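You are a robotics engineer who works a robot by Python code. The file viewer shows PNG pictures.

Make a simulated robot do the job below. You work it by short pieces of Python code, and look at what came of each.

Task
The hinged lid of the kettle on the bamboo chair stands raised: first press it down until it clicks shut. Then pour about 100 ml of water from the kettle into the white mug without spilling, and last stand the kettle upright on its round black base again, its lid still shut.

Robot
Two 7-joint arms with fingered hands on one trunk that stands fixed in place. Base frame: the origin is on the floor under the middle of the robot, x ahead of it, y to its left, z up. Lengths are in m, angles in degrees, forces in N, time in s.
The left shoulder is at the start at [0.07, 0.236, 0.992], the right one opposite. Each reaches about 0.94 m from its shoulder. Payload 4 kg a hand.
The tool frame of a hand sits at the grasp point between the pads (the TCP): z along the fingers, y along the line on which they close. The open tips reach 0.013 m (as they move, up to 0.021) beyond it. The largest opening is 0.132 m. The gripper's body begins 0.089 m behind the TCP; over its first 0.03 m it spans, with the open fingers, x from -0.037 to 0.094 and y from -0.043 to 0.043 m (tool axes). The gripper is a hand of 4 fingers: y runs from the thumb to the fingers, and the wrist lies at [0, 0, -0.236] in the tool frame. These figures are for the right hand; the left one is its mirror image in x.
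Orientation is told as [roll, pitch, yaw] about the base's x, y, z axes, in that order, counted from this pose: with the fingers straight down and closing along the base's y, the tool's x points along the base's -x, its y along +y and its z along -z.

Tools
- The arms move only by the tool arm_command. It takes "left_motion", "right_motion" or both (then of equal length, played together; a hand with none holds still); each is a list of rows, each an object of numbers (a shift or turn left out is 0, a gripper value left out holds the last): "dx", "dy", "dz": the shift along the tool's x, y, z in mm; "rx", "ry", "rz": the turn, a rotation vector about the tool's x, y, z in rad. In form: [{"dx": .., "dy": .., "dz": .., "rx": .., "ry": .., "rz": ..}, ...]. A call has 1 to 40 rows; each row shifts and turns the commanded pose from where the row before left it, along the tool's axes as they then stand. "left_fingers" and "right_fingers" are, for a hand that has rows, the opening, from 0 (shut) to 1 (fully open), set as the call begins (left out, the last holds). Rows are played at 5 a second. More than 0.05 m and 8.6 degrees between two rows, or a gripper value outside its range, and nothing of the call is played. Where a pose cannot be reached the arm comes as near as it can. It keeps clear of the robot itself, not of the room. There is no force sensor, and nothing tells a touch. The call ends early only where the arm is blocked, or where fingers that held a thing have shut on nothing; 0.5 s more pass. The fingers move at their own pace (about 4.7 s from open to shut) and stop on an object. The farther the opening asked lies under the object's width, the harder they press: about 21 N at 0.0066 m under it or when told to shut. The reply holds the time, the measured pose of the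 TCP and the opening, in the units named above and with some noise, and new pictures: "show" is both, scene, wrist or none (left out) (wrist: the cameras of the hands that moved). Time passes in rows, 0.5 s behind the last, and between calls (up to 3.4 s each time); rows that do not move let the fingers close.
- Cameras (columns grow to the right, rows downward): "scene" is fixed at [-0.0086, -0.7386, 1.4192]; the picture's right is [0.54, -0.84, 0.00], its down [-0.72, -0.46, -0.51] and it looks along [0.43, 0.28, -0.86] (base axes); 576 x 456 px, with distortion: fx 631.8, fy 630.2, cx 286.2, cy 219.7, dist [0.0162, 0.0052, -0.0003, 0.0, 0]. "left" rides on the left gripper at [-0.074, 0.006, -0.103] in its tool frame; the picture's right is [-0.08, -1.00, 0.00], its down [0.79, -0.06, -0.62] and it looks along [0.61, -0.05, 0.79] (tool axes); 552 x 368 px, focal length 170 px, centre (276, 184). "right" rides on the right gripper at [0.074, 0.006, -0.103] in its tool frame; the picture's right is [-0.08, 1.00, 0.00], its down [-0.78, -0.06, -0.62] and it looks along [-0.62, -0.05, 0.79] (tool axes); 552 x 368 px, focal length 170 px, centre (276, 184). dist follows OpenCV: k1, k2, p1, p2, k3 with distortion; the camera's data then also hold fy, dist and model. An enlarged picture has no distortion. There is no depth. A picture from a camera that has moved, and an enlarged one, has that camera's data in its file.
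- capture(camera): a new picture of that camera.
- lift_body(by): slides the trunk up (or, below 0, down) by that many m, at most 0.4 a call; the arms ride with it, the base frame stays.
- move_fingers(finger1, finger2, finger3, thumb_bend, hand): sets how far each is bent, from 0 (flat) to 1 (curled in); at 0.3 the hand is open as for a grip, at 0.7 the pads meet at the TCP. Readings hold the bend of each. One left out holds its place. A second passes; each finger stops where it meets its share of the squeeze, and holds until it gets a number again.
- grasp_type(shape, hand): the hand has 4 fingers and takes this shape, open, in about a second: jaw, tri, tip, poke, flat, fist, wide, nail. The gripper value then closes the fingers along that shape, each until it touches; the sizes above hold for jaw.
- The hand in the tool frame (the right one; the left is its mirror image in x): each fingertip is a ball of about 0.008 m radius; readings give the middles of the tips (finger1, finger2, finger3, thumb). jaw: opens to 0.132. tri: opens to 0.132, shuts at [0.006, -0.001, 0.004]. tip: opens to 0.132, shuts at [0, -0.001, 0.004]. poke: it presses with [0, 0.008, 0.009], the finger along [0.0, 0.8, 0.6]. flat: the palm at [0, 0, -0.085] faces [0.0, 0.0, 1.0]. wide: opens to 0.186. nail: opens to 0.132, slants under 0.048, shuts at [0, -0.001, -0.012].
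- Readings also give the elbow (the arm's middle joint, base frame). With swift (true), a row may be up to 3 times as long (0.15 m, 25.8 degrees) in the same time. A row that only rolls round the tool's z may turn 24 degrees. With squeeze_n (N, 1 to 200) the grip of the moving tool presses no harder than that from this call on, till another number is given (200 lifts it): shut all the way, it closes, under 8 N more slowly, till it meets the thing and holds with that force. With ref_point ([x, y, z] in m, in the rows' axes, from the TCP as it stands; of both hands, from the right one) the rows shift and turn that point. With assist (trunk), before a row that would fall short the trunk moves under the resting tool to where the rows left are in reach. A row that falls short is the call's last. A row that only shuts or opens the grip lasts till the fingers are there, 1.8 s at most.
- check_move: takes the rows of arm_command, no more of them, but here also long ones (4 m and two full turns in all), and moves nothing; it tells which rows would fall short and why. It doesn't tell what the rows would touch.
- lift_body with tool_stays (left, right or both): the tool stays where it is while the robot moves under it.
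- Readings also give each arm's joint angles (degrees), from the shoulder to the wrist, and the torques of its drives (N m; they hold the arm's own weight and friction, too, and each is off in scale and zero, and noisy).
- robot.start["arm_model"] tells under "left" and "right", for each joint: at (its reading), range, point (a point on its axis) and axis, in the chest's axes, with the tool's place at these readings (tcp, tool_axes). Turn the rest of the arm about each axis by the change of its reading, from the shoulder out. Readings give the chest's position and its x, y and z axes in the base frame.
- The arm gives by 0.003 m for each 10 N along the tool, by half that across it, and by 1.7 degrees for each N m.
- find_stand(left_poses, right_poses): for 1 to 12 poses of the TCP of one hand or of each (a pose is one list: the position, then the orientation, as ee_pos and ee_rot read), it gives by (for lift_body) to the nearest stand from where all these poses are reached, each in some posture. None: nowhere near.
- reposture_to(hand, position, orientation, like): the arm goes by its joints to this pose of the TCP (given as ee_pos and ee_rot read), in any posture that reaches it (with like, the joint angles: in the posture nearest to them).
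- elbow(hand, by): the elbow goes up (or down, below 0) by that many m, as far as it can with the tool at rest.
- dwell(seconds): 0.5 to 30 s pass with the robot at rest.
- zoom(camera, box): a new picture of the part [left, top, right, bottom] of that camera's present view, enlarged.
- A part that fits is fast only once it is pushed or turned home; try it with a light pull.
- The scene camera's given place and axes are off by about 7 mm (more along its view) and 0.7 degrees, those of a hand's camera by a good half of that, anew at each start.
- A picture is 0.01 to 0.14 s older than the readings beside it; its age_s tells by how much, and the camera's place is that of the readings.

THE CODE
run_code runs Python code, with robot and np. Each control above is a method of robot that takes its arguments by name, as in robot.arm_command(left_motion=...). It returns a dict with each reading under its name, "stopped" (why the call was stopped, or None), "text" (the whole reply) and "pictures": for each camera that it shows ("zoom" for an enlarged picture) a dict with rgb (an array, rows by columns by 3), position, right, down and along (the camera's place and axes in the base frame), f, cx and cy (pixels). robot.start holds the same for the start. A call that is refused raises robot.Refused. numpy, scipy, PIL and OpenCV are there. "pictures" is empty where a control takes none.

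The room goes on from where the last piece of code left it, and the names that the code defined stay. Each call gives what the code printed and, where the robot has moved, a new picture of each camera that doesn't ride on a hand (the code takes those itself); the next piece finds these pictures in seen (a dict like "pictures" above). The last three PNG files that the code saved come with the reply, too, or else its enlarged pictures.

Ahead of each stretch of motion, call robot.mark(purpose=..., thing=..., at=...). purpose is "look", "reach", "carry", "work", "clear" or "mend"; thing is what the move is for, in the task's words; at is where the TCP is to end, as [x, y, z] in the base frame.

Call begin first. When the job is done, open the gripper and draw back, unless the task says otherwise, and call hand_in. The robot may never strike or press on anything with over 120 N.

Request:
begin()

```text
The code runs in /workdir/runs/start0.
time: 0.0
left_ee_pos: [0.4833, -0.0432, 0.9569]
left_ee_rot: [0.1, 0.1, 0.0]
left_finger_gap: 0.1318
left_shape: jaw
left_bend: [0.3, 0.3, 0.3, 0.3]
left_fingertips: [[-0.0228, 0.0741, 0.0057], [-0.0008, 0.0739, 0.005], [0.0242, 0.0742, 0.0047], [0.0001, -0.0765, 0.0039]]
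left_joint angles: [137.3, -0.3, -106.9, 80.0, -83.7, 49.3, -104.2]
left_joint torques: [22.64, 6.33, 4.11, -4.93, 0.06, -0.05, -0.07]
left_elbow: [0.3113, 0.2071, 1.241]
right_ee_pos: [0.3516, -0.4726, 0.9303]
right_ee_rot: [0.0, 0.1, 0.0]
right_finger_gap: 0.1318
right_shape: jaw
right_bend: [0.3, 0.3, 0.3, 0.3]
right_fingertips: [[0.0229, 0.0744, 0.0044], [0.0001, 0.0739, 0.0054], [-0.0233, 0.0745, 0.0047], [0.0, -0.0749, 0.0039]]
right_joint angles: [11.8, 131.9, 1.2, 115.0, -83.8, 43.2, 23.5]
right_joint torques: [7.07, 12.12, 7.43, -3.64, -0.31, 0.09, -0.03]
right_elbow: [0.0525, -0.4933, 1.2259]
trunk travel left (down, up): [-0.472, 0.468]
chest position: [0.0014, -0.0015, 0.9924]
chest axes: [[1.0, 0.0004, -0.0025], [-0.0004, 1.0, 0.0019], [0.0025, -0.0018, 1.0]]
at 0 s; pictures: scene
```

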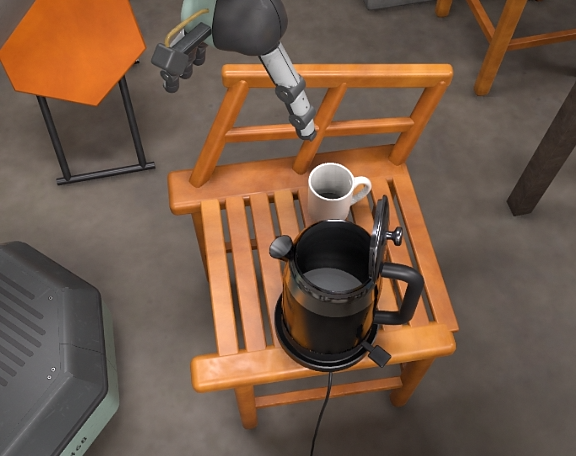

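```python
from PIL import Image
import json
print(robot.start.keys())
print(robot.start["arm_model"])
def save(p,name,scale=1):
    im=Image.fromarray(np.asarray(p['rgb']).astype('uint8'))
    if scale!=1: im=im.resize((int(im.width*scale),int(im.height*scale)),Image.LANCZOS)
    im.save(name)
P={}
for c in ['scene','left','right']:
    r=robot.capture(camera=c); P[c]=r['pictures'][c]
    print(c,{k:v for k,v in P[c].items() if k!='rgb'})
    save(P[c],c+'0.png',2)
```

```text
dict_keys(['stopped', 'text', 'time', 'left_ee_pos', 'left_ee_rot', 'left_finger_gap', 'left_shape', 'left_bend', 'left_fingertips', 'left_joint angles', 'left_joint torques', 'left_elbow', 'right_ee_pos', 'right_ee_rot', 'right_finger_gap', 'right_shape', 'right_bend', 'right_fingertips', 'right_joint angles', 'right_joint torques', 'right_elbow', 'trunk travel left (down, up)', 'chest position', 'chest axes', 'pictures', 'arm_model'])
{'left': {'at': [137.35, -0.34, -106.94, 80.01, -83.66, 49.34, -104.15], 'range': [[-66.0, 170.0], [-23.0, 147.0], [-147.0, 147.0], [2.0, 144.0], [-84.0, 84.0], [-115.0, 115.0], [-172.0, 172.0]], 'point': [[0.0675, 0.1641, 0.0001], [0.0675, 0.2373, 0.0], [0.1379, 0.2369, 0.0768], [0.3088, 0.2057, 0.2498], [0.4196, -0.0535, 0.2545], [0.4776, -0.039, 0.2036], [0.4778, -0.0391, 0.1486]], 'axis': [[0.0, -1.0, 0.0019], [-0.7372, 0.0013, 0.6757], [-0.6757, 0.0045, -0.7372], [0.7063, 0.2902, -0.6456], [-0.6288, -0.1615, -0.7606], [-0.245, 0.9695, -0.0033], [-0.0038, 0.0025, 1.0]], 'slides': [False, False, False, False, False, False, False], 'tcp': [0.4785, -0.0396, -0.0328], 'tool_axes': [[-1.0, -0.0005, -0.0038], [-0.0005, 1.0, -0.0025], [0.0038, -0.0025, -1.0]]}, 'right': {'at': [11.78, 131.91, 1.18, 115.02, -83.78, 43.16, 23.45], 'range': [[-66.0, 170.0], [-23.0, 147.0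], [-147.0, 147.0], [2.0, 144.0], [-84.0, 84.0], [-115.0, 115.0], [-172.0, 172.0]], 'point': [[0.0675, -0.1604, 0.0007], [0.0675, -0.2337, 0.0009], [0.0531, -0.3111, 0.0691], [0.0502, -0.4913, 0.2353], [0.3231, -0.4206, 0.2355], [0.3447, -0.47, 0.1785], [0.3449, -0.4702, 0.1235]], 'axis': [[0.0, -1.0, 0.0019], [-0.9784, -0.0004, -0.2066], [-0.138, -0.743, 0.6549], [-0.1739, 0.6692, 0.7225], [0.2874, -0.6672, 0.6872], [0.9175, 0.3977, 0.0025], [0.004, -0.003, -1.0]], 'slides': [False, False, False, False, False, False, False], 'tcp': [0.3456, -0.4707, -0.0578], 'tool_axes': [[-1.0, 0.0003, -0.004], [0.0003, 1.0, -0.003], [0.004, -0.003, -1.0]]}}
scene {'position': array([-0.0086, -0.7386,  1.4192]), 'right': array([ 0.5361, -0.8441,  0.    ]), 'down': array([-0.7244, -0.4601, -0.5134]), 'along': array([ 0.4334,  0.2753, -0.8581]), 'f': 631.8, 'cx': 286.2, 'cy': 219.7, 'fy': 630.2, 'dist': array([ 0.0162,  0.0052, -0.0003,  0.    ,  0.    ]), 'model': 'radial', 'age_s': 0.022}
left {'position': array([ 0.5572, -0.0373,  1.0597]), 'right': array([ 0.0777, -0.997 , -0.0014]), 'down': array([-0.7842, -0.0619,  0.6175]), 'along': array([-0.6156, -0.0468, -0.7866]), 'f': 169.9, 'cx': 276.0, 'cy': 184.0, 'age_s': 0.034}
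right {'position': array([ 0.2767, -0.4713,  1.0329]), 'right': array([0.0778, 0.997 , 0.0017]), 'down': array([ 0.7851, -0.0622,  0.6162]), 'along': array([ 0.6144, -0.0466, -0.7876]), 'f': 169.9, 'cx': 276.0, 'cy': 184.0, 'age_s': 0.033}
at 0 s; pictures: scene0.png, left0.png, right0.png
```

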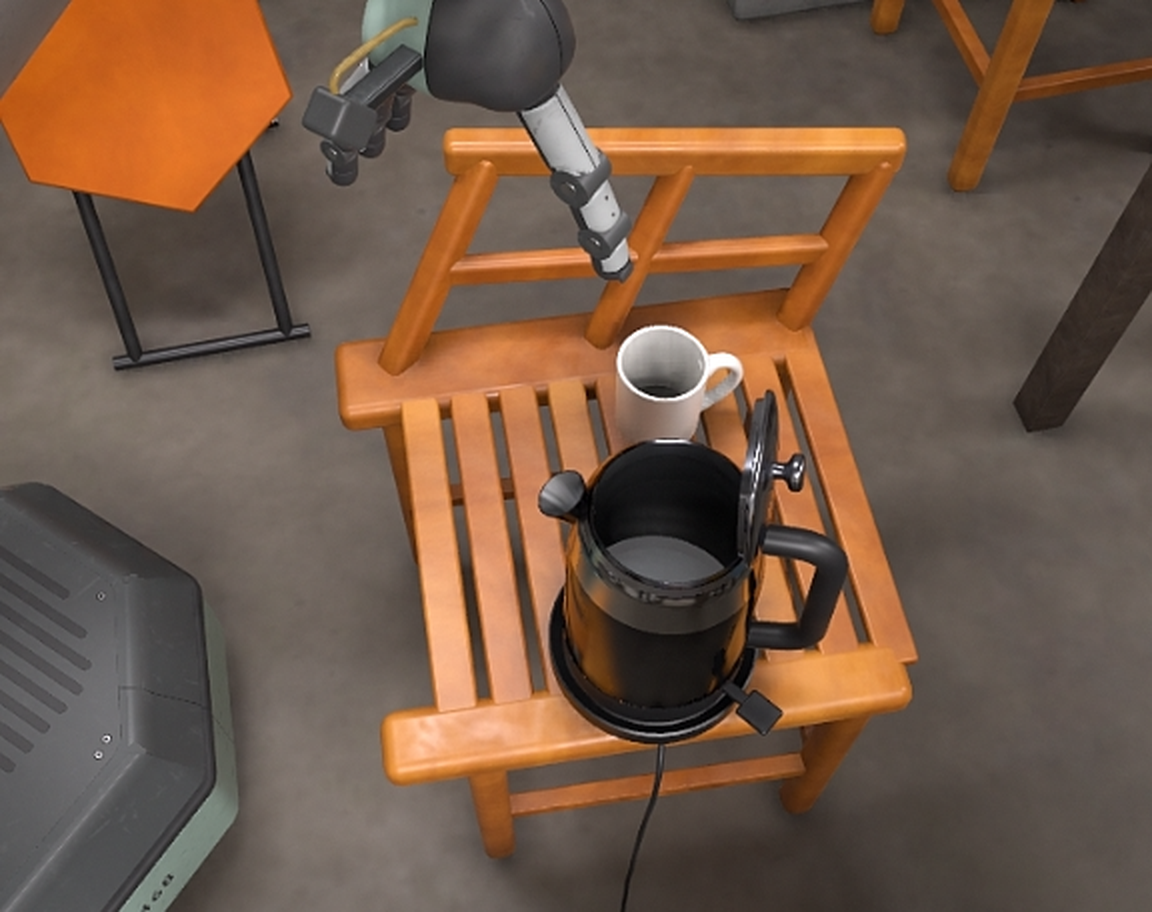

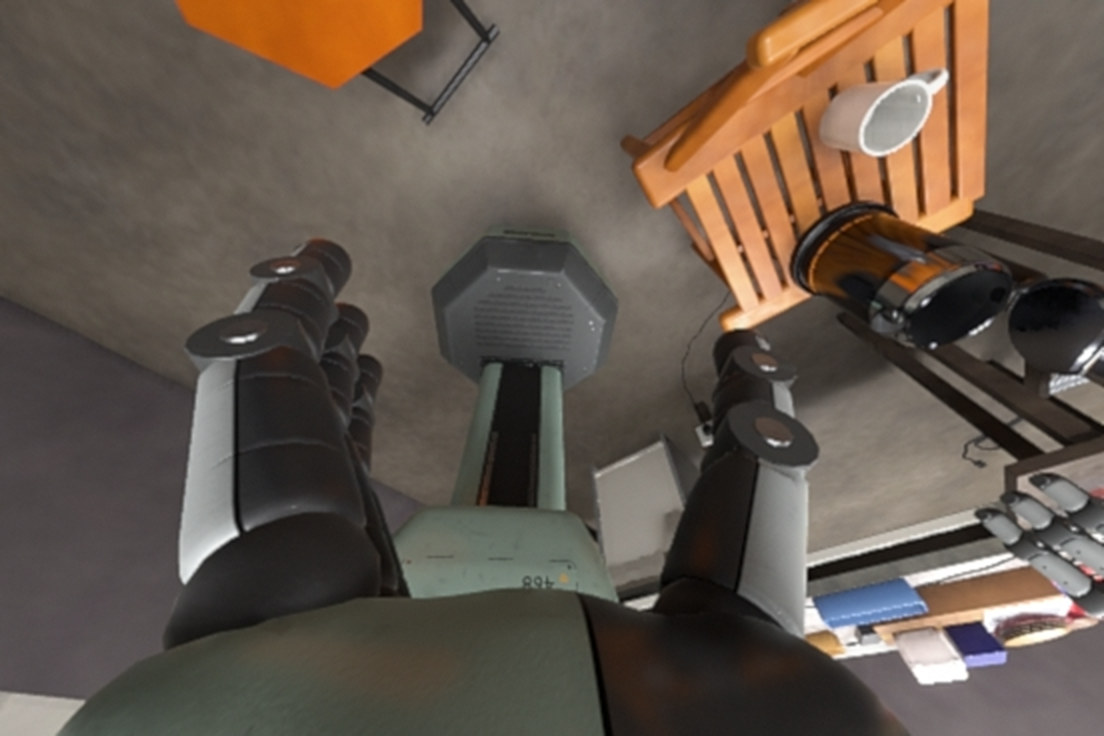

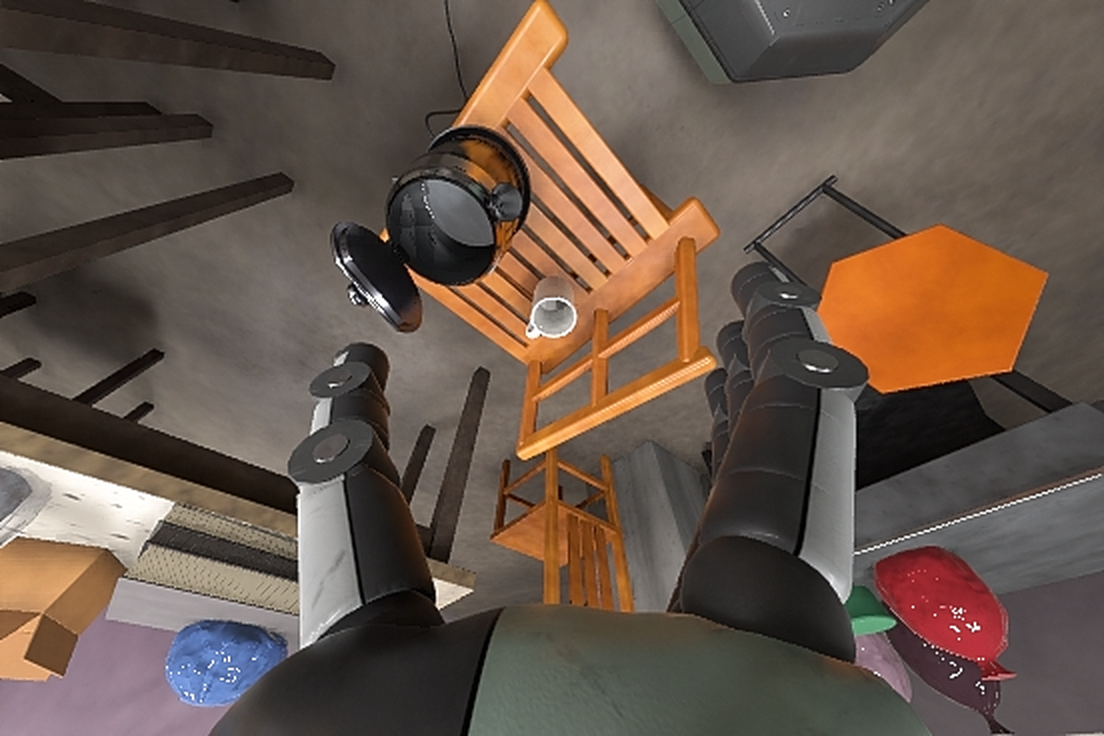

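```python
Z={}
def zoom(c,box,name):
    r=robot.zoom(camera=c,box=box); p=r['pictures']['zoom']; Z[name]=p; save(p,name+'.png')
    print(name,p['rgb'].shape,{k:v for k,v in p.items() if k!='rgb'})
    return p
zoom('scene',[255,180,445,380],'s_k');
zoom('right',[155,50,295,180],'r_k');
zoom('left',[385,80,552,210],'l_k');
```

```text
s_k (454, 576, 3) {'position': array([-0.0086, -0.7386,  1.4192]), 'right': array([ 0.5361, -0.8441,  0.    ]), 'down': array([-0.7244, -0.4601, -0.5134]), 'along': array([ 0.4334,  0.2753, -0.8581]), 'f': 1432.5, 'cx': 143.3, 'cy': 90.2, 'age_s': 0.022}
r_k (368, 552, 3) {'position': array([ 0.2767, -0.4713,  1.0329]), 'right': array([0.0778, 0.997 , 0.0017]), 'down': array([ 0.7851, -0.0622,  0.6162]), 'along': array([ 0.6144, -0.0466, -0.7876]), 'f': 481.0, 'cx': 420.4, 'cy': 379.3, 'age_s': 0.033}
l_k (368, 552, 3) {'position': array([ 0.5572, -0.0373,  1.0597]), 'right': array([ 0.0777, -0.997 , -0.0014]), 'down': array([-0.7842, -0.0619,  0.6175]), 'along': array([-0.6156, -0.0468, -0.7866]), 'f': 481.0, 'cx': -229.3, 'cy': 294.4, 'age_s': 0.034}
at 0 s; pictures: s_k.png, r_k.png, l_k.png
```

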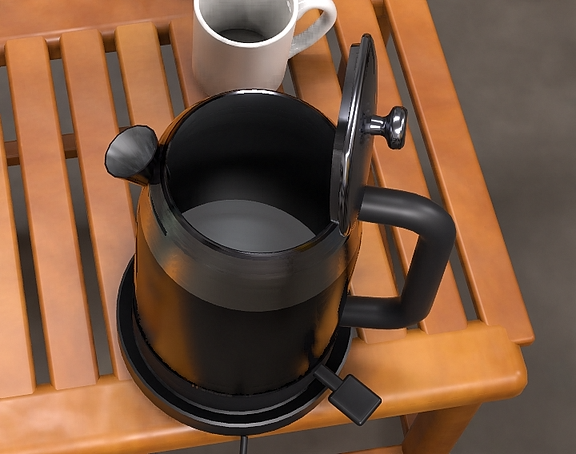

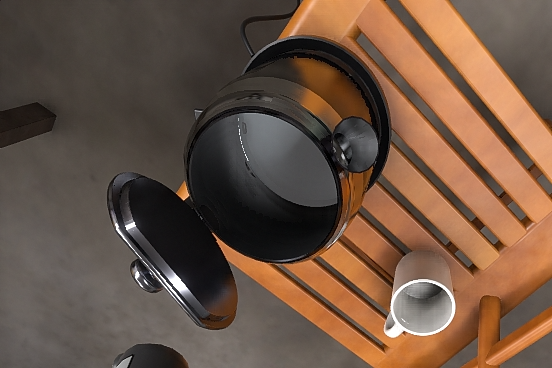

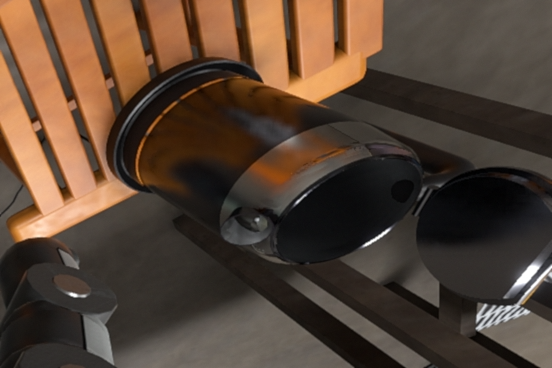

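```python
import cv2
from scipy.optimize import least_squares
def ray(p,u,v):
    x=(u-p['cx'])/p['f']; y=(v-p['cy'])/p.get('fy',p['f'])
    if 'dist' in p and p.get('dist') is not None:
        K=np.array([[p['f'],0,p['cx']],[0,p['fy'],p['cy']],[0,0,1]])
        x,y=cv2.undistortPoints(np.array([[[u,v]]],float),K,np.array(p['dist']))[0,0]
    d=np.array(p['right'])*x+np.array(p['down'])*y+np.array(p['along'])
    return np.array(p['position']),d/np.linalg.norm(d)
def proj(p,X):
    X=np.atleast_2d(X)-np.array(p['position'])
    z=X@p['along']; x=X@p['right']/z; y=X@p['down']/z
    if p.get('dist') is not None:
        k1,k2,p1,p2,k3=p['dist']; r2=x*x+y*y; s=1+k1*r2+k2*r2*r2+k3*r2**3
        x,y=x*s+2*p1*x*y+p2*(r2+2*x*x), y*s+p1*(r2+2*y*y)+2*p2*x*y
    return np.stack([x*p['f']+p['cx'],y*p.get('fy',p['f'])+p['cy']],-1)
def tri(*obs):
    A=np.zeros((3,3));b=np.zeros(3);R=[]
    for p,u,v in obs:
        o,d=ray(p,u,v);M=np.eye(3)-np.outer(d,d);A+=M;b+=M@o;R.append((o,M))
    X=np.linalg.solve(A,b)
    return X.round(4),[round(float(np.linalg.norm(M@(X-o))),4) for o,M in R]
def onz(p,u,v,z):
    o,d=ray(p,u,v);return o+d*(z-o[2])/d[2]
print('spout',tri((Z['s_k'],131,152),(Z['r_k'],355,144),(Z['l_k'],246,227)))
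print('rim c',tri((Z['s_k'],252,170),(Z['r_k'],264,187),(Z['l_k'],346,210)))
print('knob',tri((Z['s_k'],398,127),(Z['r_k'],144,276)))
print('mug',tri((P['scene'],331,181),(P['right'],277,158.5),(P['left'],448,59)))
print('chair corner',tri((P['scene'],195,390),(P['right'],270,1),(P['left'],363,162)))
zoom('scene',[335,185,435,285],'s_l');
zoom('scene',[345,250,445,375],'s_h');
zoom('scene',[295,150,385,230],'s_m');
for n in ['s_l','s_h','s_m']: save(Z[n],n+'.png',2)
```

```text
spout (array([ 0.3498, -0.5173,  0.6481]), [0.0134, 0.0086, 0.0057])
rim c (array([ 0.3753, -0.5885,  0.6561]), [0.014, 0.0084, 0.0088])
knob (array([ 0.3908, -0.6525,  0.7519]), [0.0077, 0.0077])
mug (array([ 0.5679, -0.4807,  0.5123]), [0.0138, 0.0095, 0.0071])
chair corner (array([ 0.1702, -0.4682,  0.3737]), [0.0186, 0.0099, 0.012])
s_l (454, 576, 3) {'position': array([-0.0086, -0.7386,  1.4192]), 'right': array([ 0.5361, -0.8441,  0.    ]), 'down': array([-0.7244, -0.4601, -0.5134]), 'along': array([ 0.4334,  0.2753, -0.8581]), 'f': 2864.9, 'cx': -159.6, 'cy': 157.6, 'age_s': 0.022}
s_h (454, 576, 3) {'position': array([-0.0086, -0.7386,  1.4192]), 'right': array([ 0.5361, -0.8441,  0.    ]), 'down': array([-0.7244, -0.4601, -0.5134]), 'along': array([ 0.4334,  0.2753, -0.8581]), 'f': 2294.2, 'cx': -106.9, 'cy': -110.5, 'age_s': 0.022}
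s_m (454, 576, 3) {'position': array([-0.0086, -0.7386,  1.4192]), 'right': array([ 0.5361, -0.8441,  0.    ]), 'down': array([-0.7244, -0.4601, -0.5134]), 'along': array([ 0.4334,  0.2753, -0.8581]), 'f': 3577.4, 'cx': -16.6, 'cy': 395.7, 'age_s': 0.022}
at 0 s; pictures: s_l.png, s_h.png, s_m.png
```

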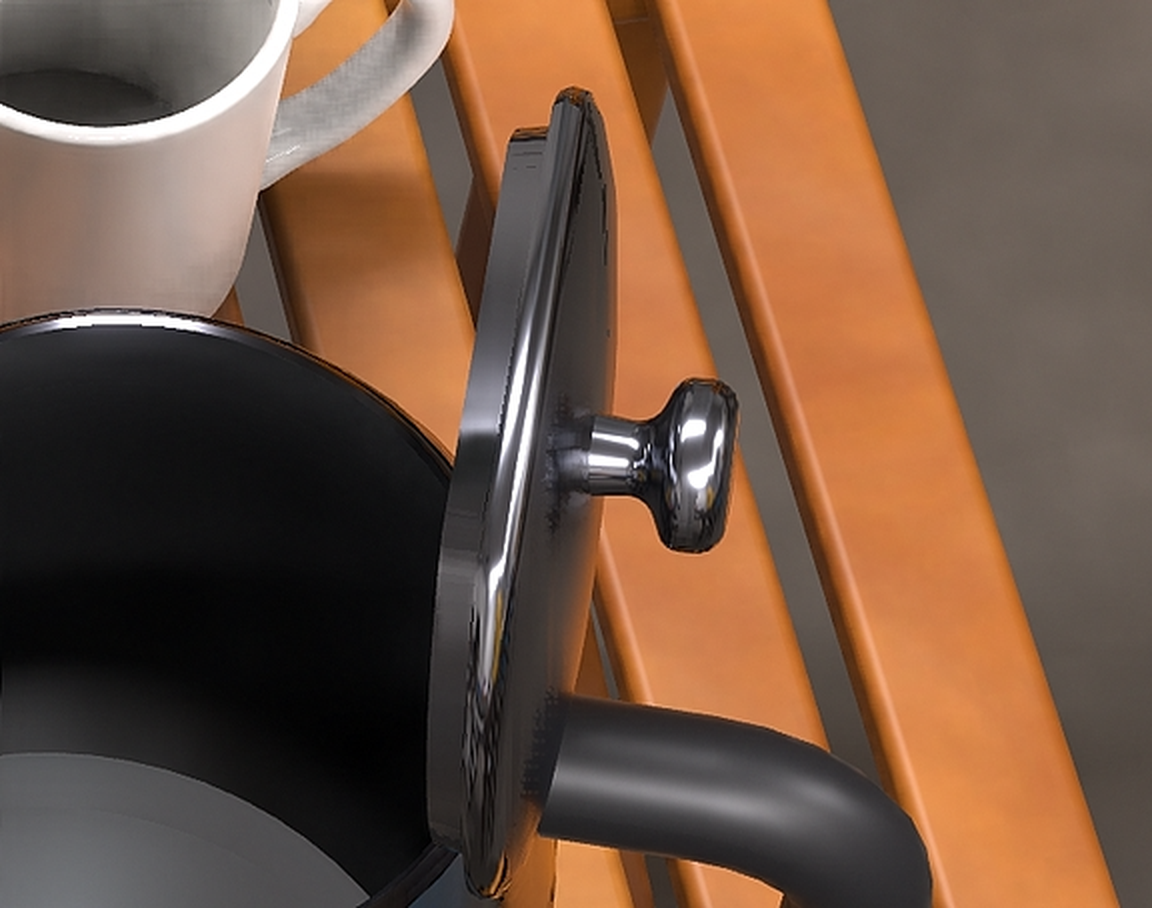

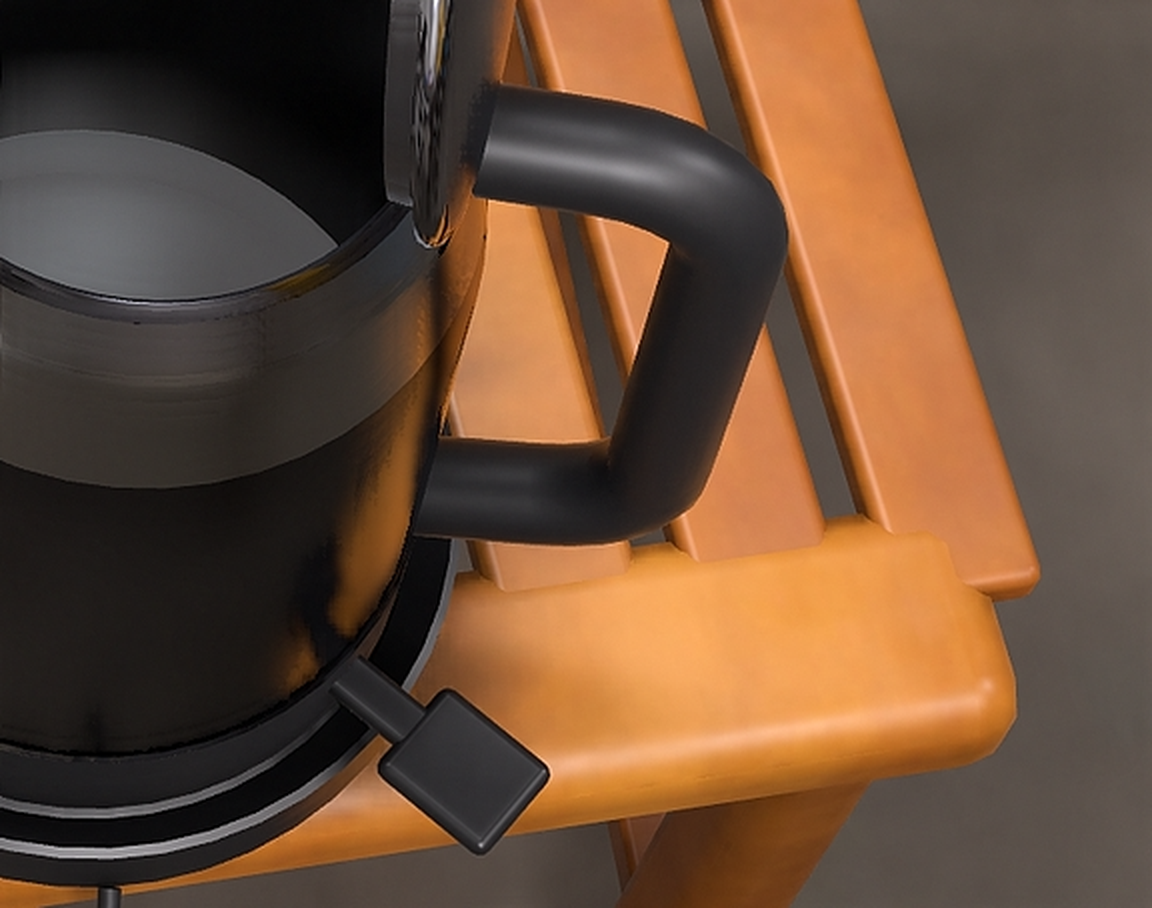

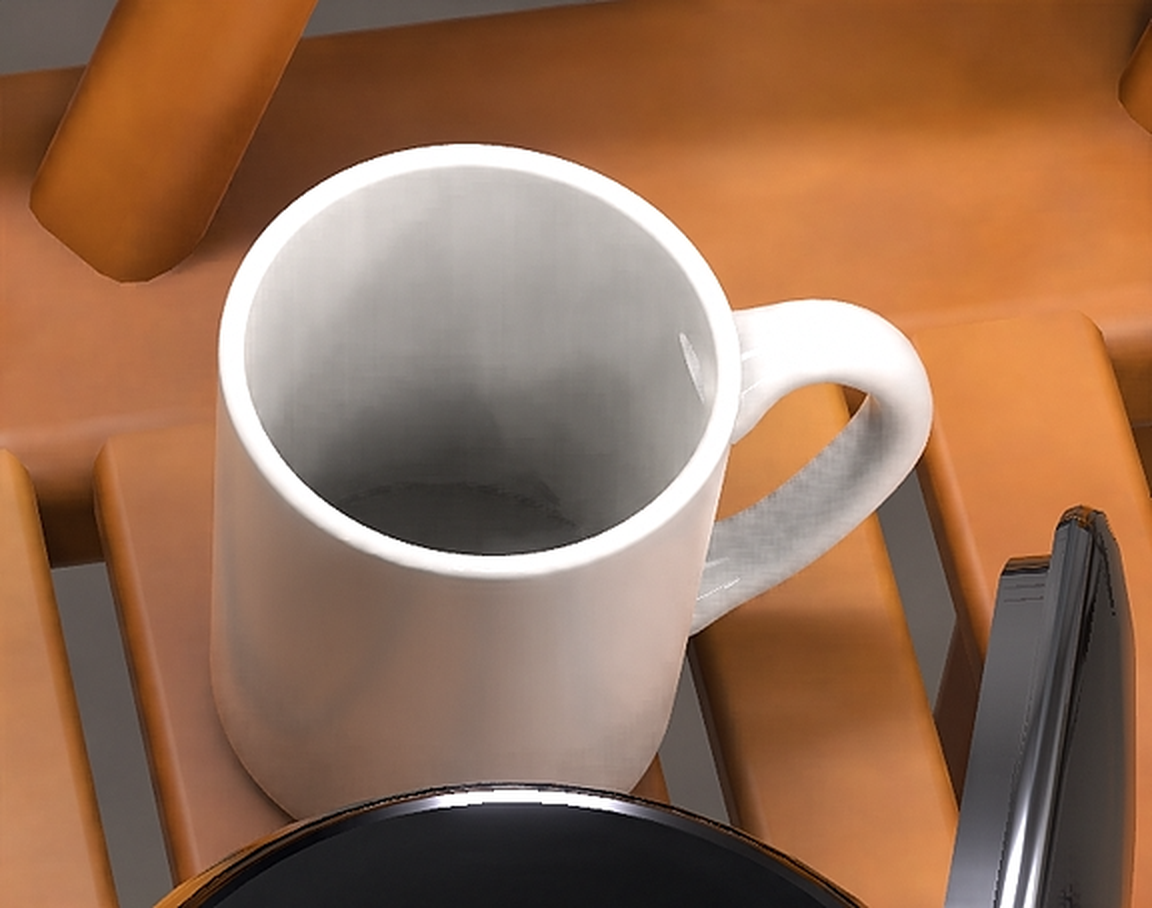

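```python
zoom('scene',[140,0,340,150],'s_hand');
zoom('right',[250,85,370,190],'r_m');
zoom('left',[385,15,505,105],'l_m');
for n in ['s_hand','r_m','l_m']: save(Z[n],n+'.png',2)
```

```text
s_hand (454, 576, 3) {'position': array([-0.0086, -0.7386,  1.4192]), 'right': array([ 0.5361, -0.8441,  0.    ]), 'down': array([-0.7244, -0.4601, -0.5134]), 'along': array([ 0.4334,  0.2753, -0.8581]), 'f': 1821.1, 'cx': 420.8, 'cy': 644.4, 'age_s': 0.022}
r_m (368, 552, 3) {'position': array([ 0.2767, -0.4713,  1.0329]), 'right': array([0.0778, 0.997 , 0.0017]), 'down': array([ 0.7851, -0.0622,  0.6162]), 'along': array([ 0.6144, -0.0466, -0.7876]), 'f': 595.5, 'cx': 156.8, 'cy': 347.0, 'age_s': 0.033}
l_m (368, 552, 3) {'position': array([ 0.5572, -0.0373,  1.0597]), 'right': array([ 0.0777, -0.997 , -0.0014]), 'down': array([-0.7842, -0.0619,  0.6175]), 'along': array([-0.6156, -0.0468, -0.7866]), 'f': 694.8, 'cx': -415.0, 'cy': 691.0, 'age_s': 0.034}
at 0 s; pictures: s_hand.png, r_m.png, l_m.png
```

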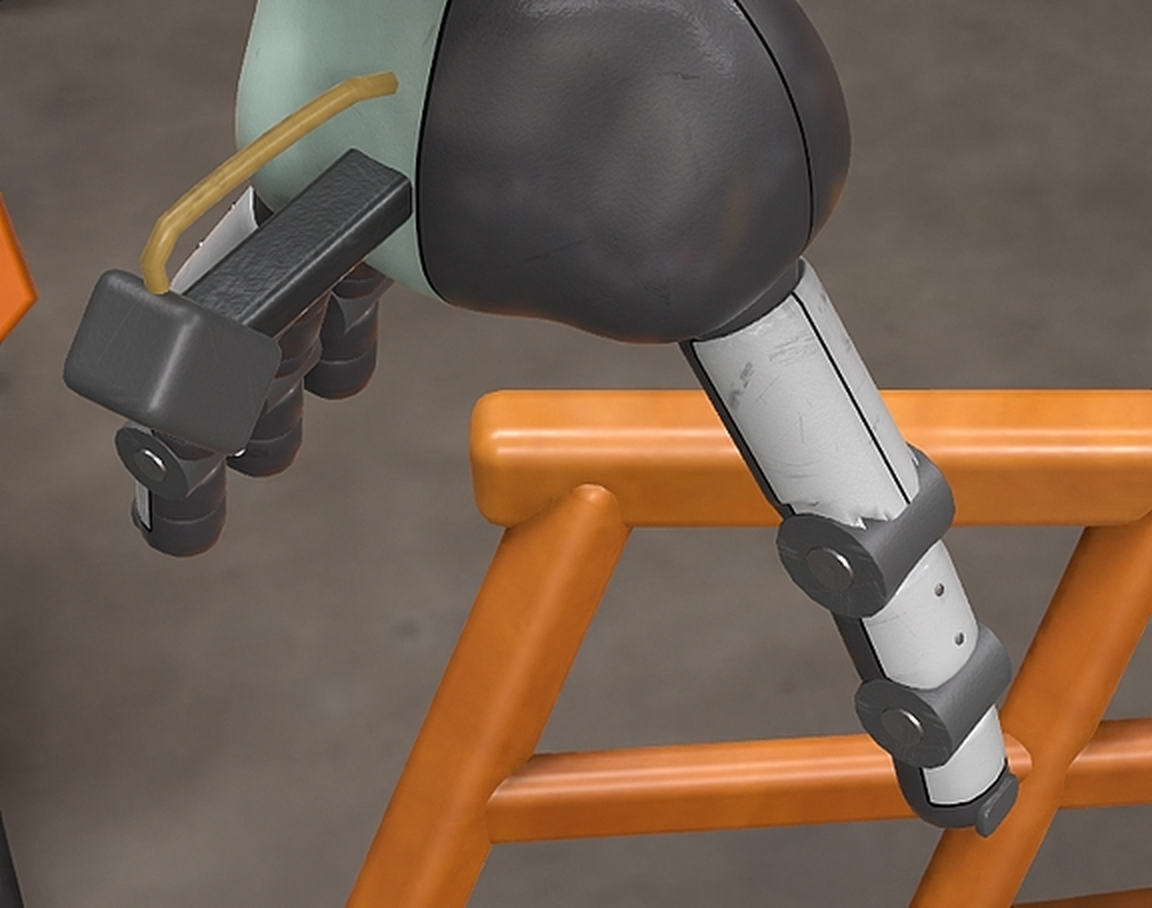

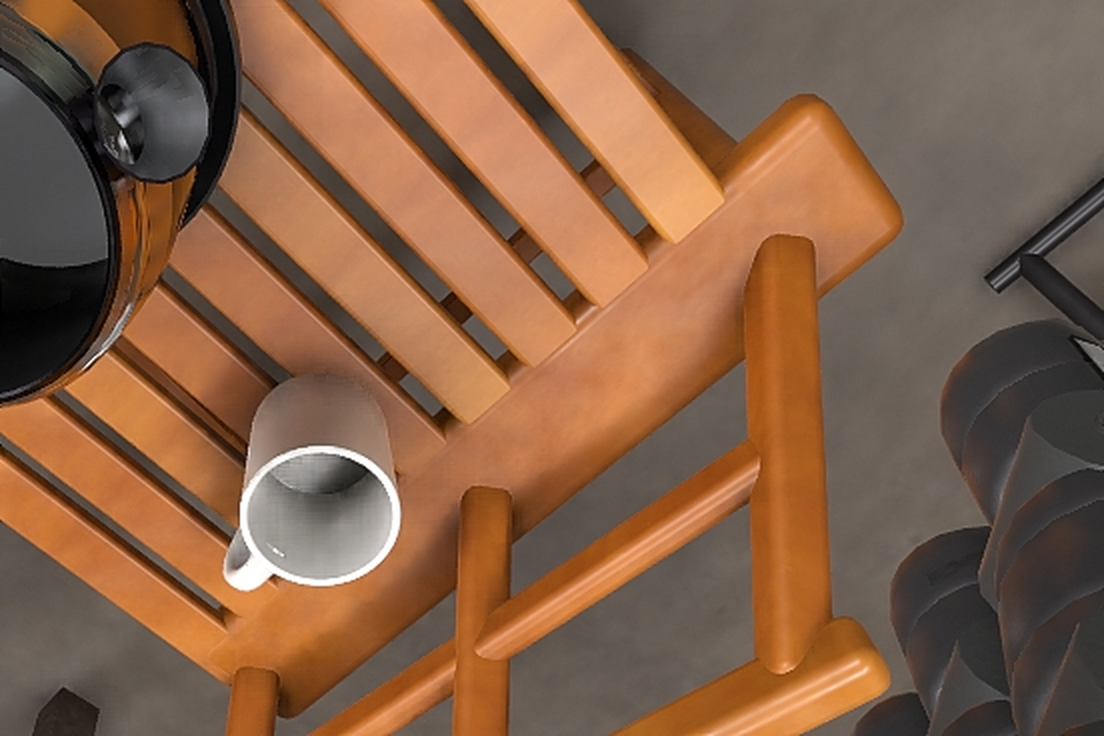

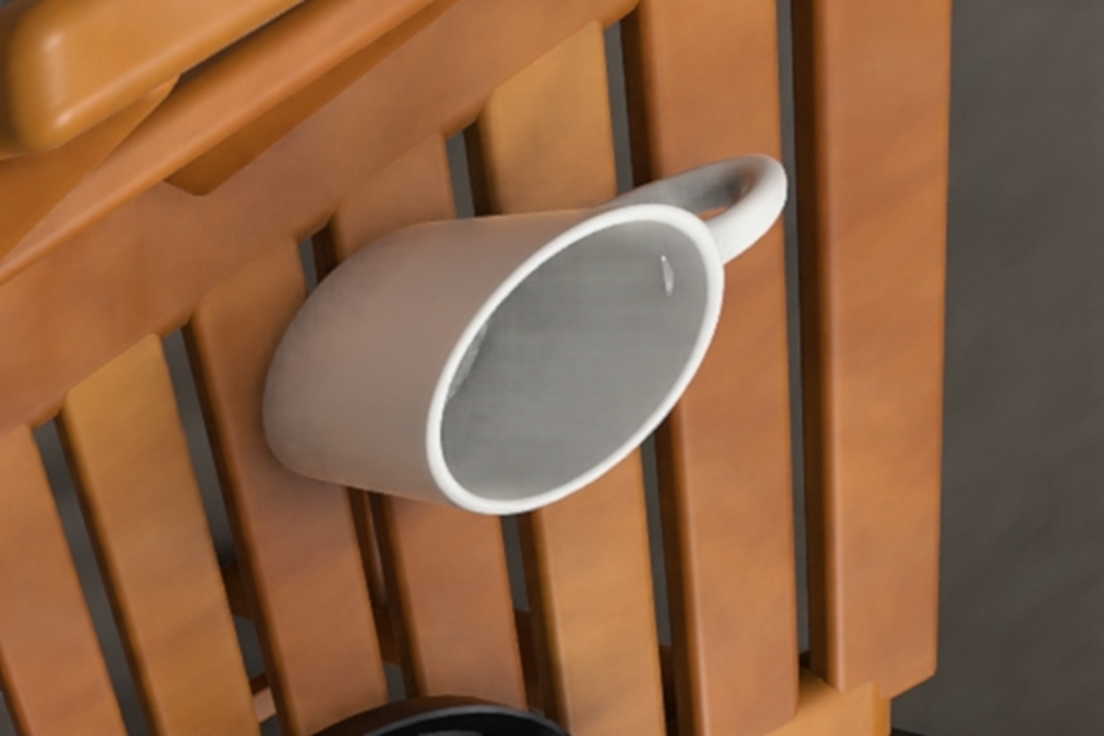

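```python
zoom('scene',[160,160,320,400],'s_c');
zoom('right',[215,0,365,130],'r_c');
zoom('left',[305,50,425,175],'l_c');
for n in ['s_c','r_c','l_c']: save(Z[n],n+'.png',2)
```

```text
s_c (454, 576, 3) {'position': array([-0.0086, -0.7386,  1.4192]), 'right': array([ 0.5361, -0.8441,  0.    ]), 'down': array([-0.7244, -0.4601, -0.5134]), 'along': array([ 0.4334,  0.2753, -0.8581]), 'f': 1194.2, 'cx': 375.2, 'cy': 113.1, 'age_s': 0.022}
r_c (368, 552, 3) {'position': array([ 0.2767, -0.4713,  1.0329]), 'right': array([0.0778, 0.997 , 0.0017]), 'down': array([ 0.7851, -0.0622,  0.6162]), 'along': array([ 0.6144, -0.0466, -0.7876]), 'f': 481.0, 'cx': 236.4, 'cy': 520.9, 'age_s': 0.033}
l_c (368, 552, 3) {'position': array([ 0.5572, -0.0373,  1.0597]), 'right': array([ 0.0777, -0.997 , -0.0014]), 'down': array([-0.7842, -0.0619,  0.6175]), 'along': array([-0.6156, -0.0468, -0.7866]), 'f': 500.2, 'cx': 14.0, 'cy': 394.5, 'age_s': 0.034}
at 0 s; pictures: s_c.png, r_c.png, l_c.png
```

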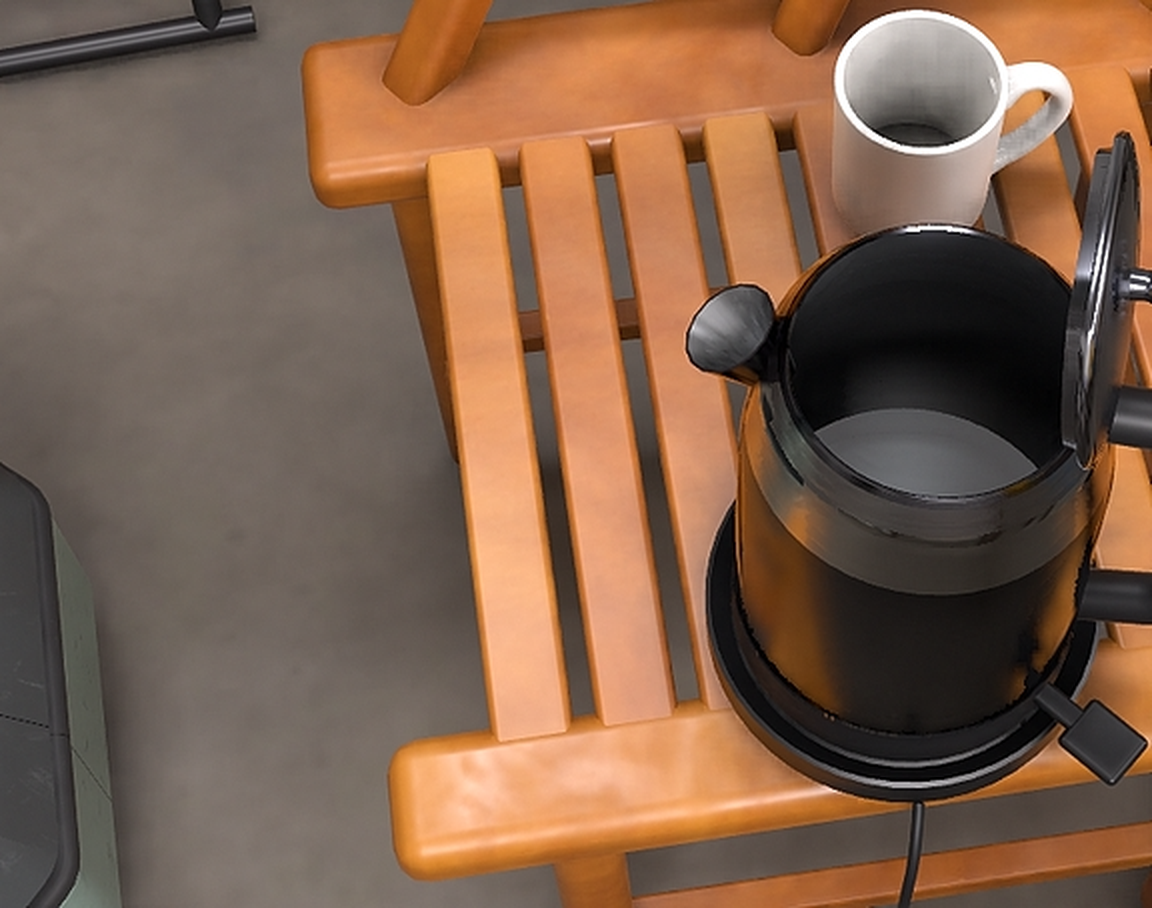

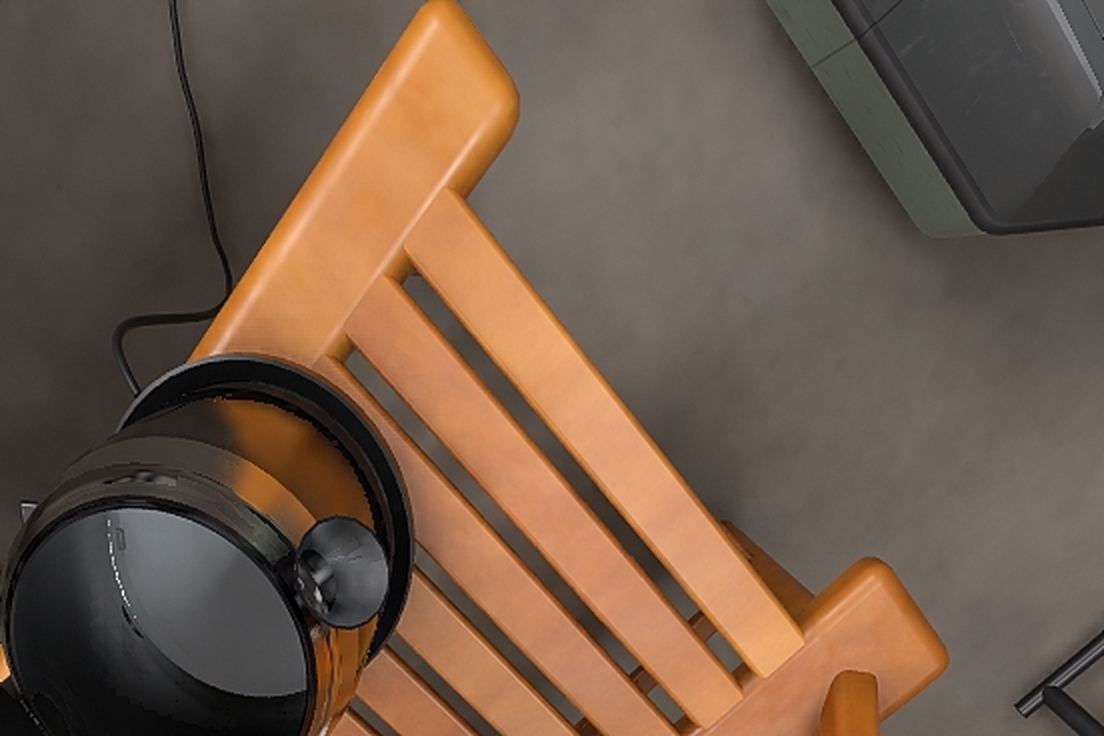

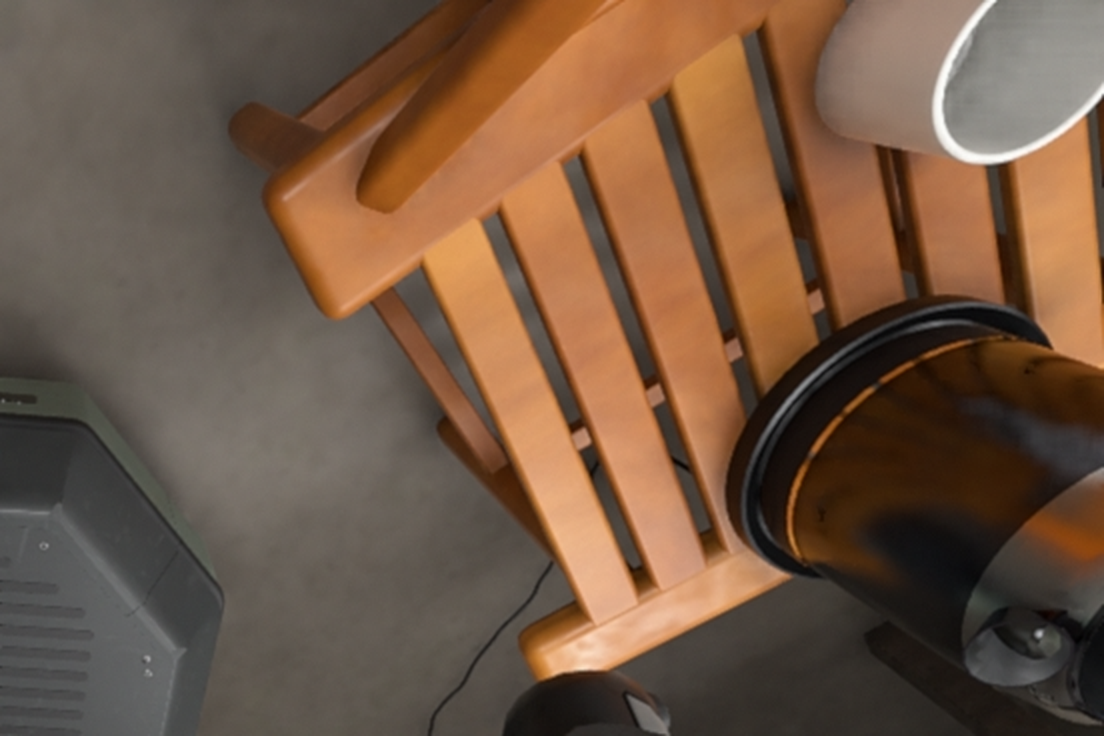

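```python
from scipy.spatial.transform import Rotation as Rot
R0=np.diag([-1.,1,-1])
def rpy2R(r): return Rot.from_euler('xyz',r,degrees=True).as_matrix()@R0
def R2rpy(R): return Rot.from_matrix(R@R0.T).as_euler('xyz',degrees=True)
Z['S']=P['scene'];Z['R']=P['right'];Z['L']=P['left']
camof=lambda n:n[0].lower()
pts={
'A':[('s_c',431,155),('r_c',803,640),('r_m',723,198),('l_c',424,255)],
'B':[('s_c',492,149),('r_c',763,678),('r_m',675,243),('l_c',479,219)],
'C':[('s_c',499,741),('r_c',447,187),('l_c',597,625)],
'D':[('s_c',567,732),('r_c',405,246),('l_c',637,603)],
'E':[('s_c',606,725),('r_c',385,274),('l_c',664,590)],
'F':[('s_c',672,716),('r_c',345,329),('l_c',705,568)],
'G':[('s_c',524,143),('r_m',648,266),('l_c',503,198)],
'H':[('s_c',583,136),('r_m',601,308),('l_c',558,161)],
'I':[('s_c',708,119),('r_m',510,386),('l_c',674,77)],
'J':[('s_c',766,112),('r_m',467,424),('l_c',738,35)],
'K':[('s_c',255,19),('r_c',1020,710),('L',495,30)],
'L':[('S',115,362),('R',833,178),('L',428,122)],
'M':[('s_h',1036,575),('l_m',937,668)],
'N':[('s_m',692,365),('r_m',277,551),('l_m',667,275)],
}
st=robot.start
Rr=rpy2R(st['right_ee_rot']);tips=[np.array(st['right_ee_pos'])+Rr@np.array(t) for t in [[0.023,0.074,0.005],[0,0.074,0.005],[-0.023,0.074,0.005],[0,-0.076,0.004]]]
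known=[(tips[0],'s_hand',182,513),(tips[1],'s_hand',260,433),(tips[2],'s_hand',337,357),(tips[3],'s_hand',950,782)]
for X,n,u,v in known: print(proj(Z[n],X)*2,u,v)
def corr(p,c):
    q=dict(p);B=np.stack([p['right'],p['down'],p['along']],1)
    B2=B@Rot.from_rotvec(c[3:6]).as_matrix()
    q['position']=np.array(p['position'])+B@c[:3];q['right'],q['down'],q['along']=B2.T
    return q
names=list(pts)
X0=np.concatenate([tri(*[(Z[n],u/2,v/2) for n,u,v in pts[k]])[0] for k in names])
def angres(q,X,u,v):
    o,d=ray(q,u,v);w=X-o;w/=np.linalg.norm(w);return np.cross(d,w)
def res(x):
    C={'s':x[0:6],'r':x[6:12],'l':x[12:18]};r=[]
    for i,k in enumerate(names):
        X=x[18+3*i:21+3*i]
        for n,u,v in pts[k]:
            r+=list(angres(corr(Z[n],C[camof(n)]),X,u/2,v/2)/(0.004 if n in 'RL' else 0.0012))
    for X,n,u,v in known: r+=list(angres(corr(Z[n],C['s']),X,u/2,v/2)/0.002)
    r+=list(C['s']/np.array([.005,.005,.008,.007,.007,.007]))
    for c in 'rl': r+=list(C[c]/np.array([.003,.003,.004,.004,.004,.004]))
    return np.array(r)
s=least_squares(res,np.concatenate([np.zeros(18),X0]))
print(s.cost,len(s.fun));print(s.x[:18].reshape(3,6).round(4))
for i,k in enumerate(names):print(k,s.x[18+3*i:21+3*i].round(4))
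print(s.fun.round(1))
CC={'s':s.x[0:6],'r':s.x[6:12],'l':s.x[12:18]}
```

```text
[[258.50633314 481.07756079]] 182 513
[[333.84408631 403.08645687]] 260 433
[[406.97687719 327.37797272]] 337 357
[[1030.35480103  739.11177685]] 950 782
14.206785157055 159
[[ 0.0067 -0.0086  0.0003 -0.0034  0.011  -0.0031]
 [ 0.0029  0.0004 -0.0038 -0.0005  0.0031 -0.0001]
 [-0.0002  0.0001 -0.0014  0.0025 -0.0017  0.0004]]
A [ 0.4628 -0.2735  0.4118]
B [ 0.4829 -0.2968  0.4149]
C [ 0.2356 -0.4756  0.4114]
D [ 0.2554 -0.4983  0.41  ]
E [ 0.2664 -0.5104  0.4118]
F [ 0.286  -0.5333  0.4107]
G [ 0.4943 -0.308   0.4126]
H [ 0.5139 -0.3311  0.4139]
I [ 0.5553 -0.3778  0.4123]
J [ 0.5749 -0.4014  0.4142]
K [ 0.6794  0.1    -0.0048]
L [0.4929 0.2769 0.0065]
M [ 0.4913 -0.7901  0.4096]
N [ 0.5999 -0.5097  0.4955]
[-0.7  0.8  0.   0.5 -0.5 -0.   0.1  0.3  0.1 -0.3 -0.2  0.1  0.3 -0.5
 -0.1  0.3 -0.   0.1 -0.9 -0.3 -0.4  0.5  0.6 -0.3  0.3 -0.1  0.  -0.4
 -0.2  0.   0.3  0.3 -0.3  0.1 -0.3 -0.   0.1  0.6 -0.  -0.1 -0.5  0.4
  0.7 -0.   0.2 -1.  -0.5  0.   0.7  0.5 -0.6  0.  -0.4 -0.1  0.3  0.8
 -0.1 -0.3 -0.7  0.6 -0.2  0.2  0.   0.1 -0.2  0.  -0.   0.  -0.  -0.2
 -0.3 -0.2  0.1  0.1  0.1  0.   0.  -0.  -0.2  0.9  0.2  0.1 -0.4 -0.
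 -0.1 -0.1  0.  -0.5  0.2 -0.2  0.4  0.   0.2 -0.2 -0.1  0.   0.7  0.5
  0.6 -0.3 -0.1 -0.2 -0.6 -0.8 -0.2 -0.4 -0.2 -0.3  0.1 -0.   0.   0.7
  0.6  0.1 -0.1 -0.3 -0.   0.1  0.1 -0.2 -0.4 -0.2 -0.3  0.5  0.4  0.3
 -0.4 -0.2  0.2  0.1 -0.1 -0.1  0.1  0.1  0.1  0.3  0.2  0.4  0.  -0.8
 -0.3  1.3 -1.7  0.  -0.5  1.6 -0.4  1.   0.1 -1.  -0.1  0.8 -0.  -0.1
  0.  -0.3  0.6 -0.4  0.1]
at 0 s; pictures: none, as the robot has not moved
```

```python
def cz(n): return corr(Z[n],CC[camof(n)])
def circ(c,r,n=(0,0,1),N=360):
    n=np.array(n,float);n/=np.linalg.norm(n);a=np.cross(n,[1,0,0]);a/=np.linalg.norm(a);b=np.cross(n,a)
    t=np.linspace(0,2*np.pi,N);return np.array(c)+r*(np.outer(np.cos(t),a)+np.outer(np.sin(t),b))
def dcurve(uv,pt):
    a=uv[:-1];b=uv[1:];d=b-a;t=np.clip(((pt-a)*d).sum(1)/((d*d).sum(1)+1e-12),0,1);return np.linalg.norm(a+t[:,None]*d-pt,axis=1).min()
def fitc(obs,x0,free_n=False):
    def f(x):
        n=(0,0,1) if not free_n else (np.sin(x[4])*np.cos(x[5]),np.sin(x[4])*np.sin(x[5]),np.cos(x[4]))
        C=circ(x[:3],x[3],n);r=[]
        for nm,sc,L in obs:
            uv=proj(cz(nm),C)
            r+=[dcurve(uv,np.array(p)/sc)/Z[nm]['f']*1000 for p in L]
        return r
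    s=least_squares(f,x0,x_scale=0.01);print(s.x.round(4),np.round(s.fun,1));return s.x
def overlay(n,curves,name,sc=2,cam=None):
    im=cv2.resize(np.asarray(Z[n]['rgb']).astype('uint8'),None,fx=sc,fy=sc,interpolation=cv2.INTER_CUBIC)
    cols=[(0,255,0),(255,0,0),(0,200,255),(255,255,0),(255,0,255)]
    for i,C in enumerate(curves):
        uv=proj(cam or cz(n),C)*sc-0.5
        if len(uv)==1: cv2.circle(im,tuple(int(round(a)) for a in uv[0]),3,cols[i%5],-1)
        else: cv2.polylines(im,[np.round(uv*16).astype(np.int32)],False,cols[i%5],1,cv2.LINE_AA,4)
    Image.fromarray(im).save(name)
mug=fitc([('s_m',2,[(220,355),(470,143),(742,365),(490,578)]),('r_m',2,[(240,517),(320,446),(401,515),(322,586)]),('l_m',2,[(426,440),(497,515),(724,280),(650,204)])],[.57,-.48,.51,.04])
rim=fitc([('s_k',1,[(250,89),(160,168),(260,260)]),('r_k',1,[(187,175),(250,106),(343,200),(285,264)]),('l_k',1,[(271,240),(310,264),(423,175),(385,156)])],[.375,-.588,.656,.06])
base=fitc([('s_c',2,[(707,590),(900,787),(1096,630)]),('r_c',2,[(230,354),(414,540),(122,425),(345,400)]),('l_c',2,[(745,500),(950,305),(790,568),(830,360)])],[.375,-.588,.43,.09])
sp=fitc([('s_c',2,[(686,340),(742,284),(774,315),(715,373)]),('r_c',2,[(297,565),(340,517),(389,575),(345,628)]),('l_c',2,[(965,657),(1015,686),(1075,640),(1025,608)])],[.35,-.517,.648,.02,0.4,2.0],True)
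```

```text
[ 0.5742 -0.4847  0.509   0.0403] [0.2 0.6 0.1 0.3 1.6 1.8 0.7 1.2 1.3 0.  0.5 0.7]
[ 0.3801 -0.5929  0.6549  0.0581] [0.5 1.  0.6 3.6 1.4 0.4 4.4 0.9 1.1 3.8 2. ]
[ 0.3795 -0.5945  0.4335  0.0864] [0.5 0.7 1.1 3.1 1.6 0.4 0.5 2.2 0.2 4.8 0.3]
[ 0.3553 -0.5206  0.6463  0.019   0.5594  1.604 ] [2.1 3.8 3.3 1.  0.8 0.4 1.  1.7 2.  0.5 0.2 3.4]
at 0 s; pictures: none, as the robot has not moved
```

```python
def nv(x): return (np.sin(x[4])*np.cos(x[5]),np.sin(x[4])*np.sin(x[5]),np.cos(x[4]))
cv=[circ(rim[:3],rim[3]),circ(base[:3],base[3]),circ(mug[:3],mug[3]),circ(sp[:3],sp[3],nv(sp)),circ([mug[0],mug[1],.413],mug[3])]
for n in ['s_k','r_k','l_k']: overlay(n,cv,n+'o.png')
print(tri((cz('s_k'),398,127),(cz('r_k'),144,276)))
```

```text
(array([ 0.403 , -0.6603,  0.7423]), [0.0003, 0.0003])
at 0 s; pictures: s_ko.png, r_ko.png, l_ko.png
```

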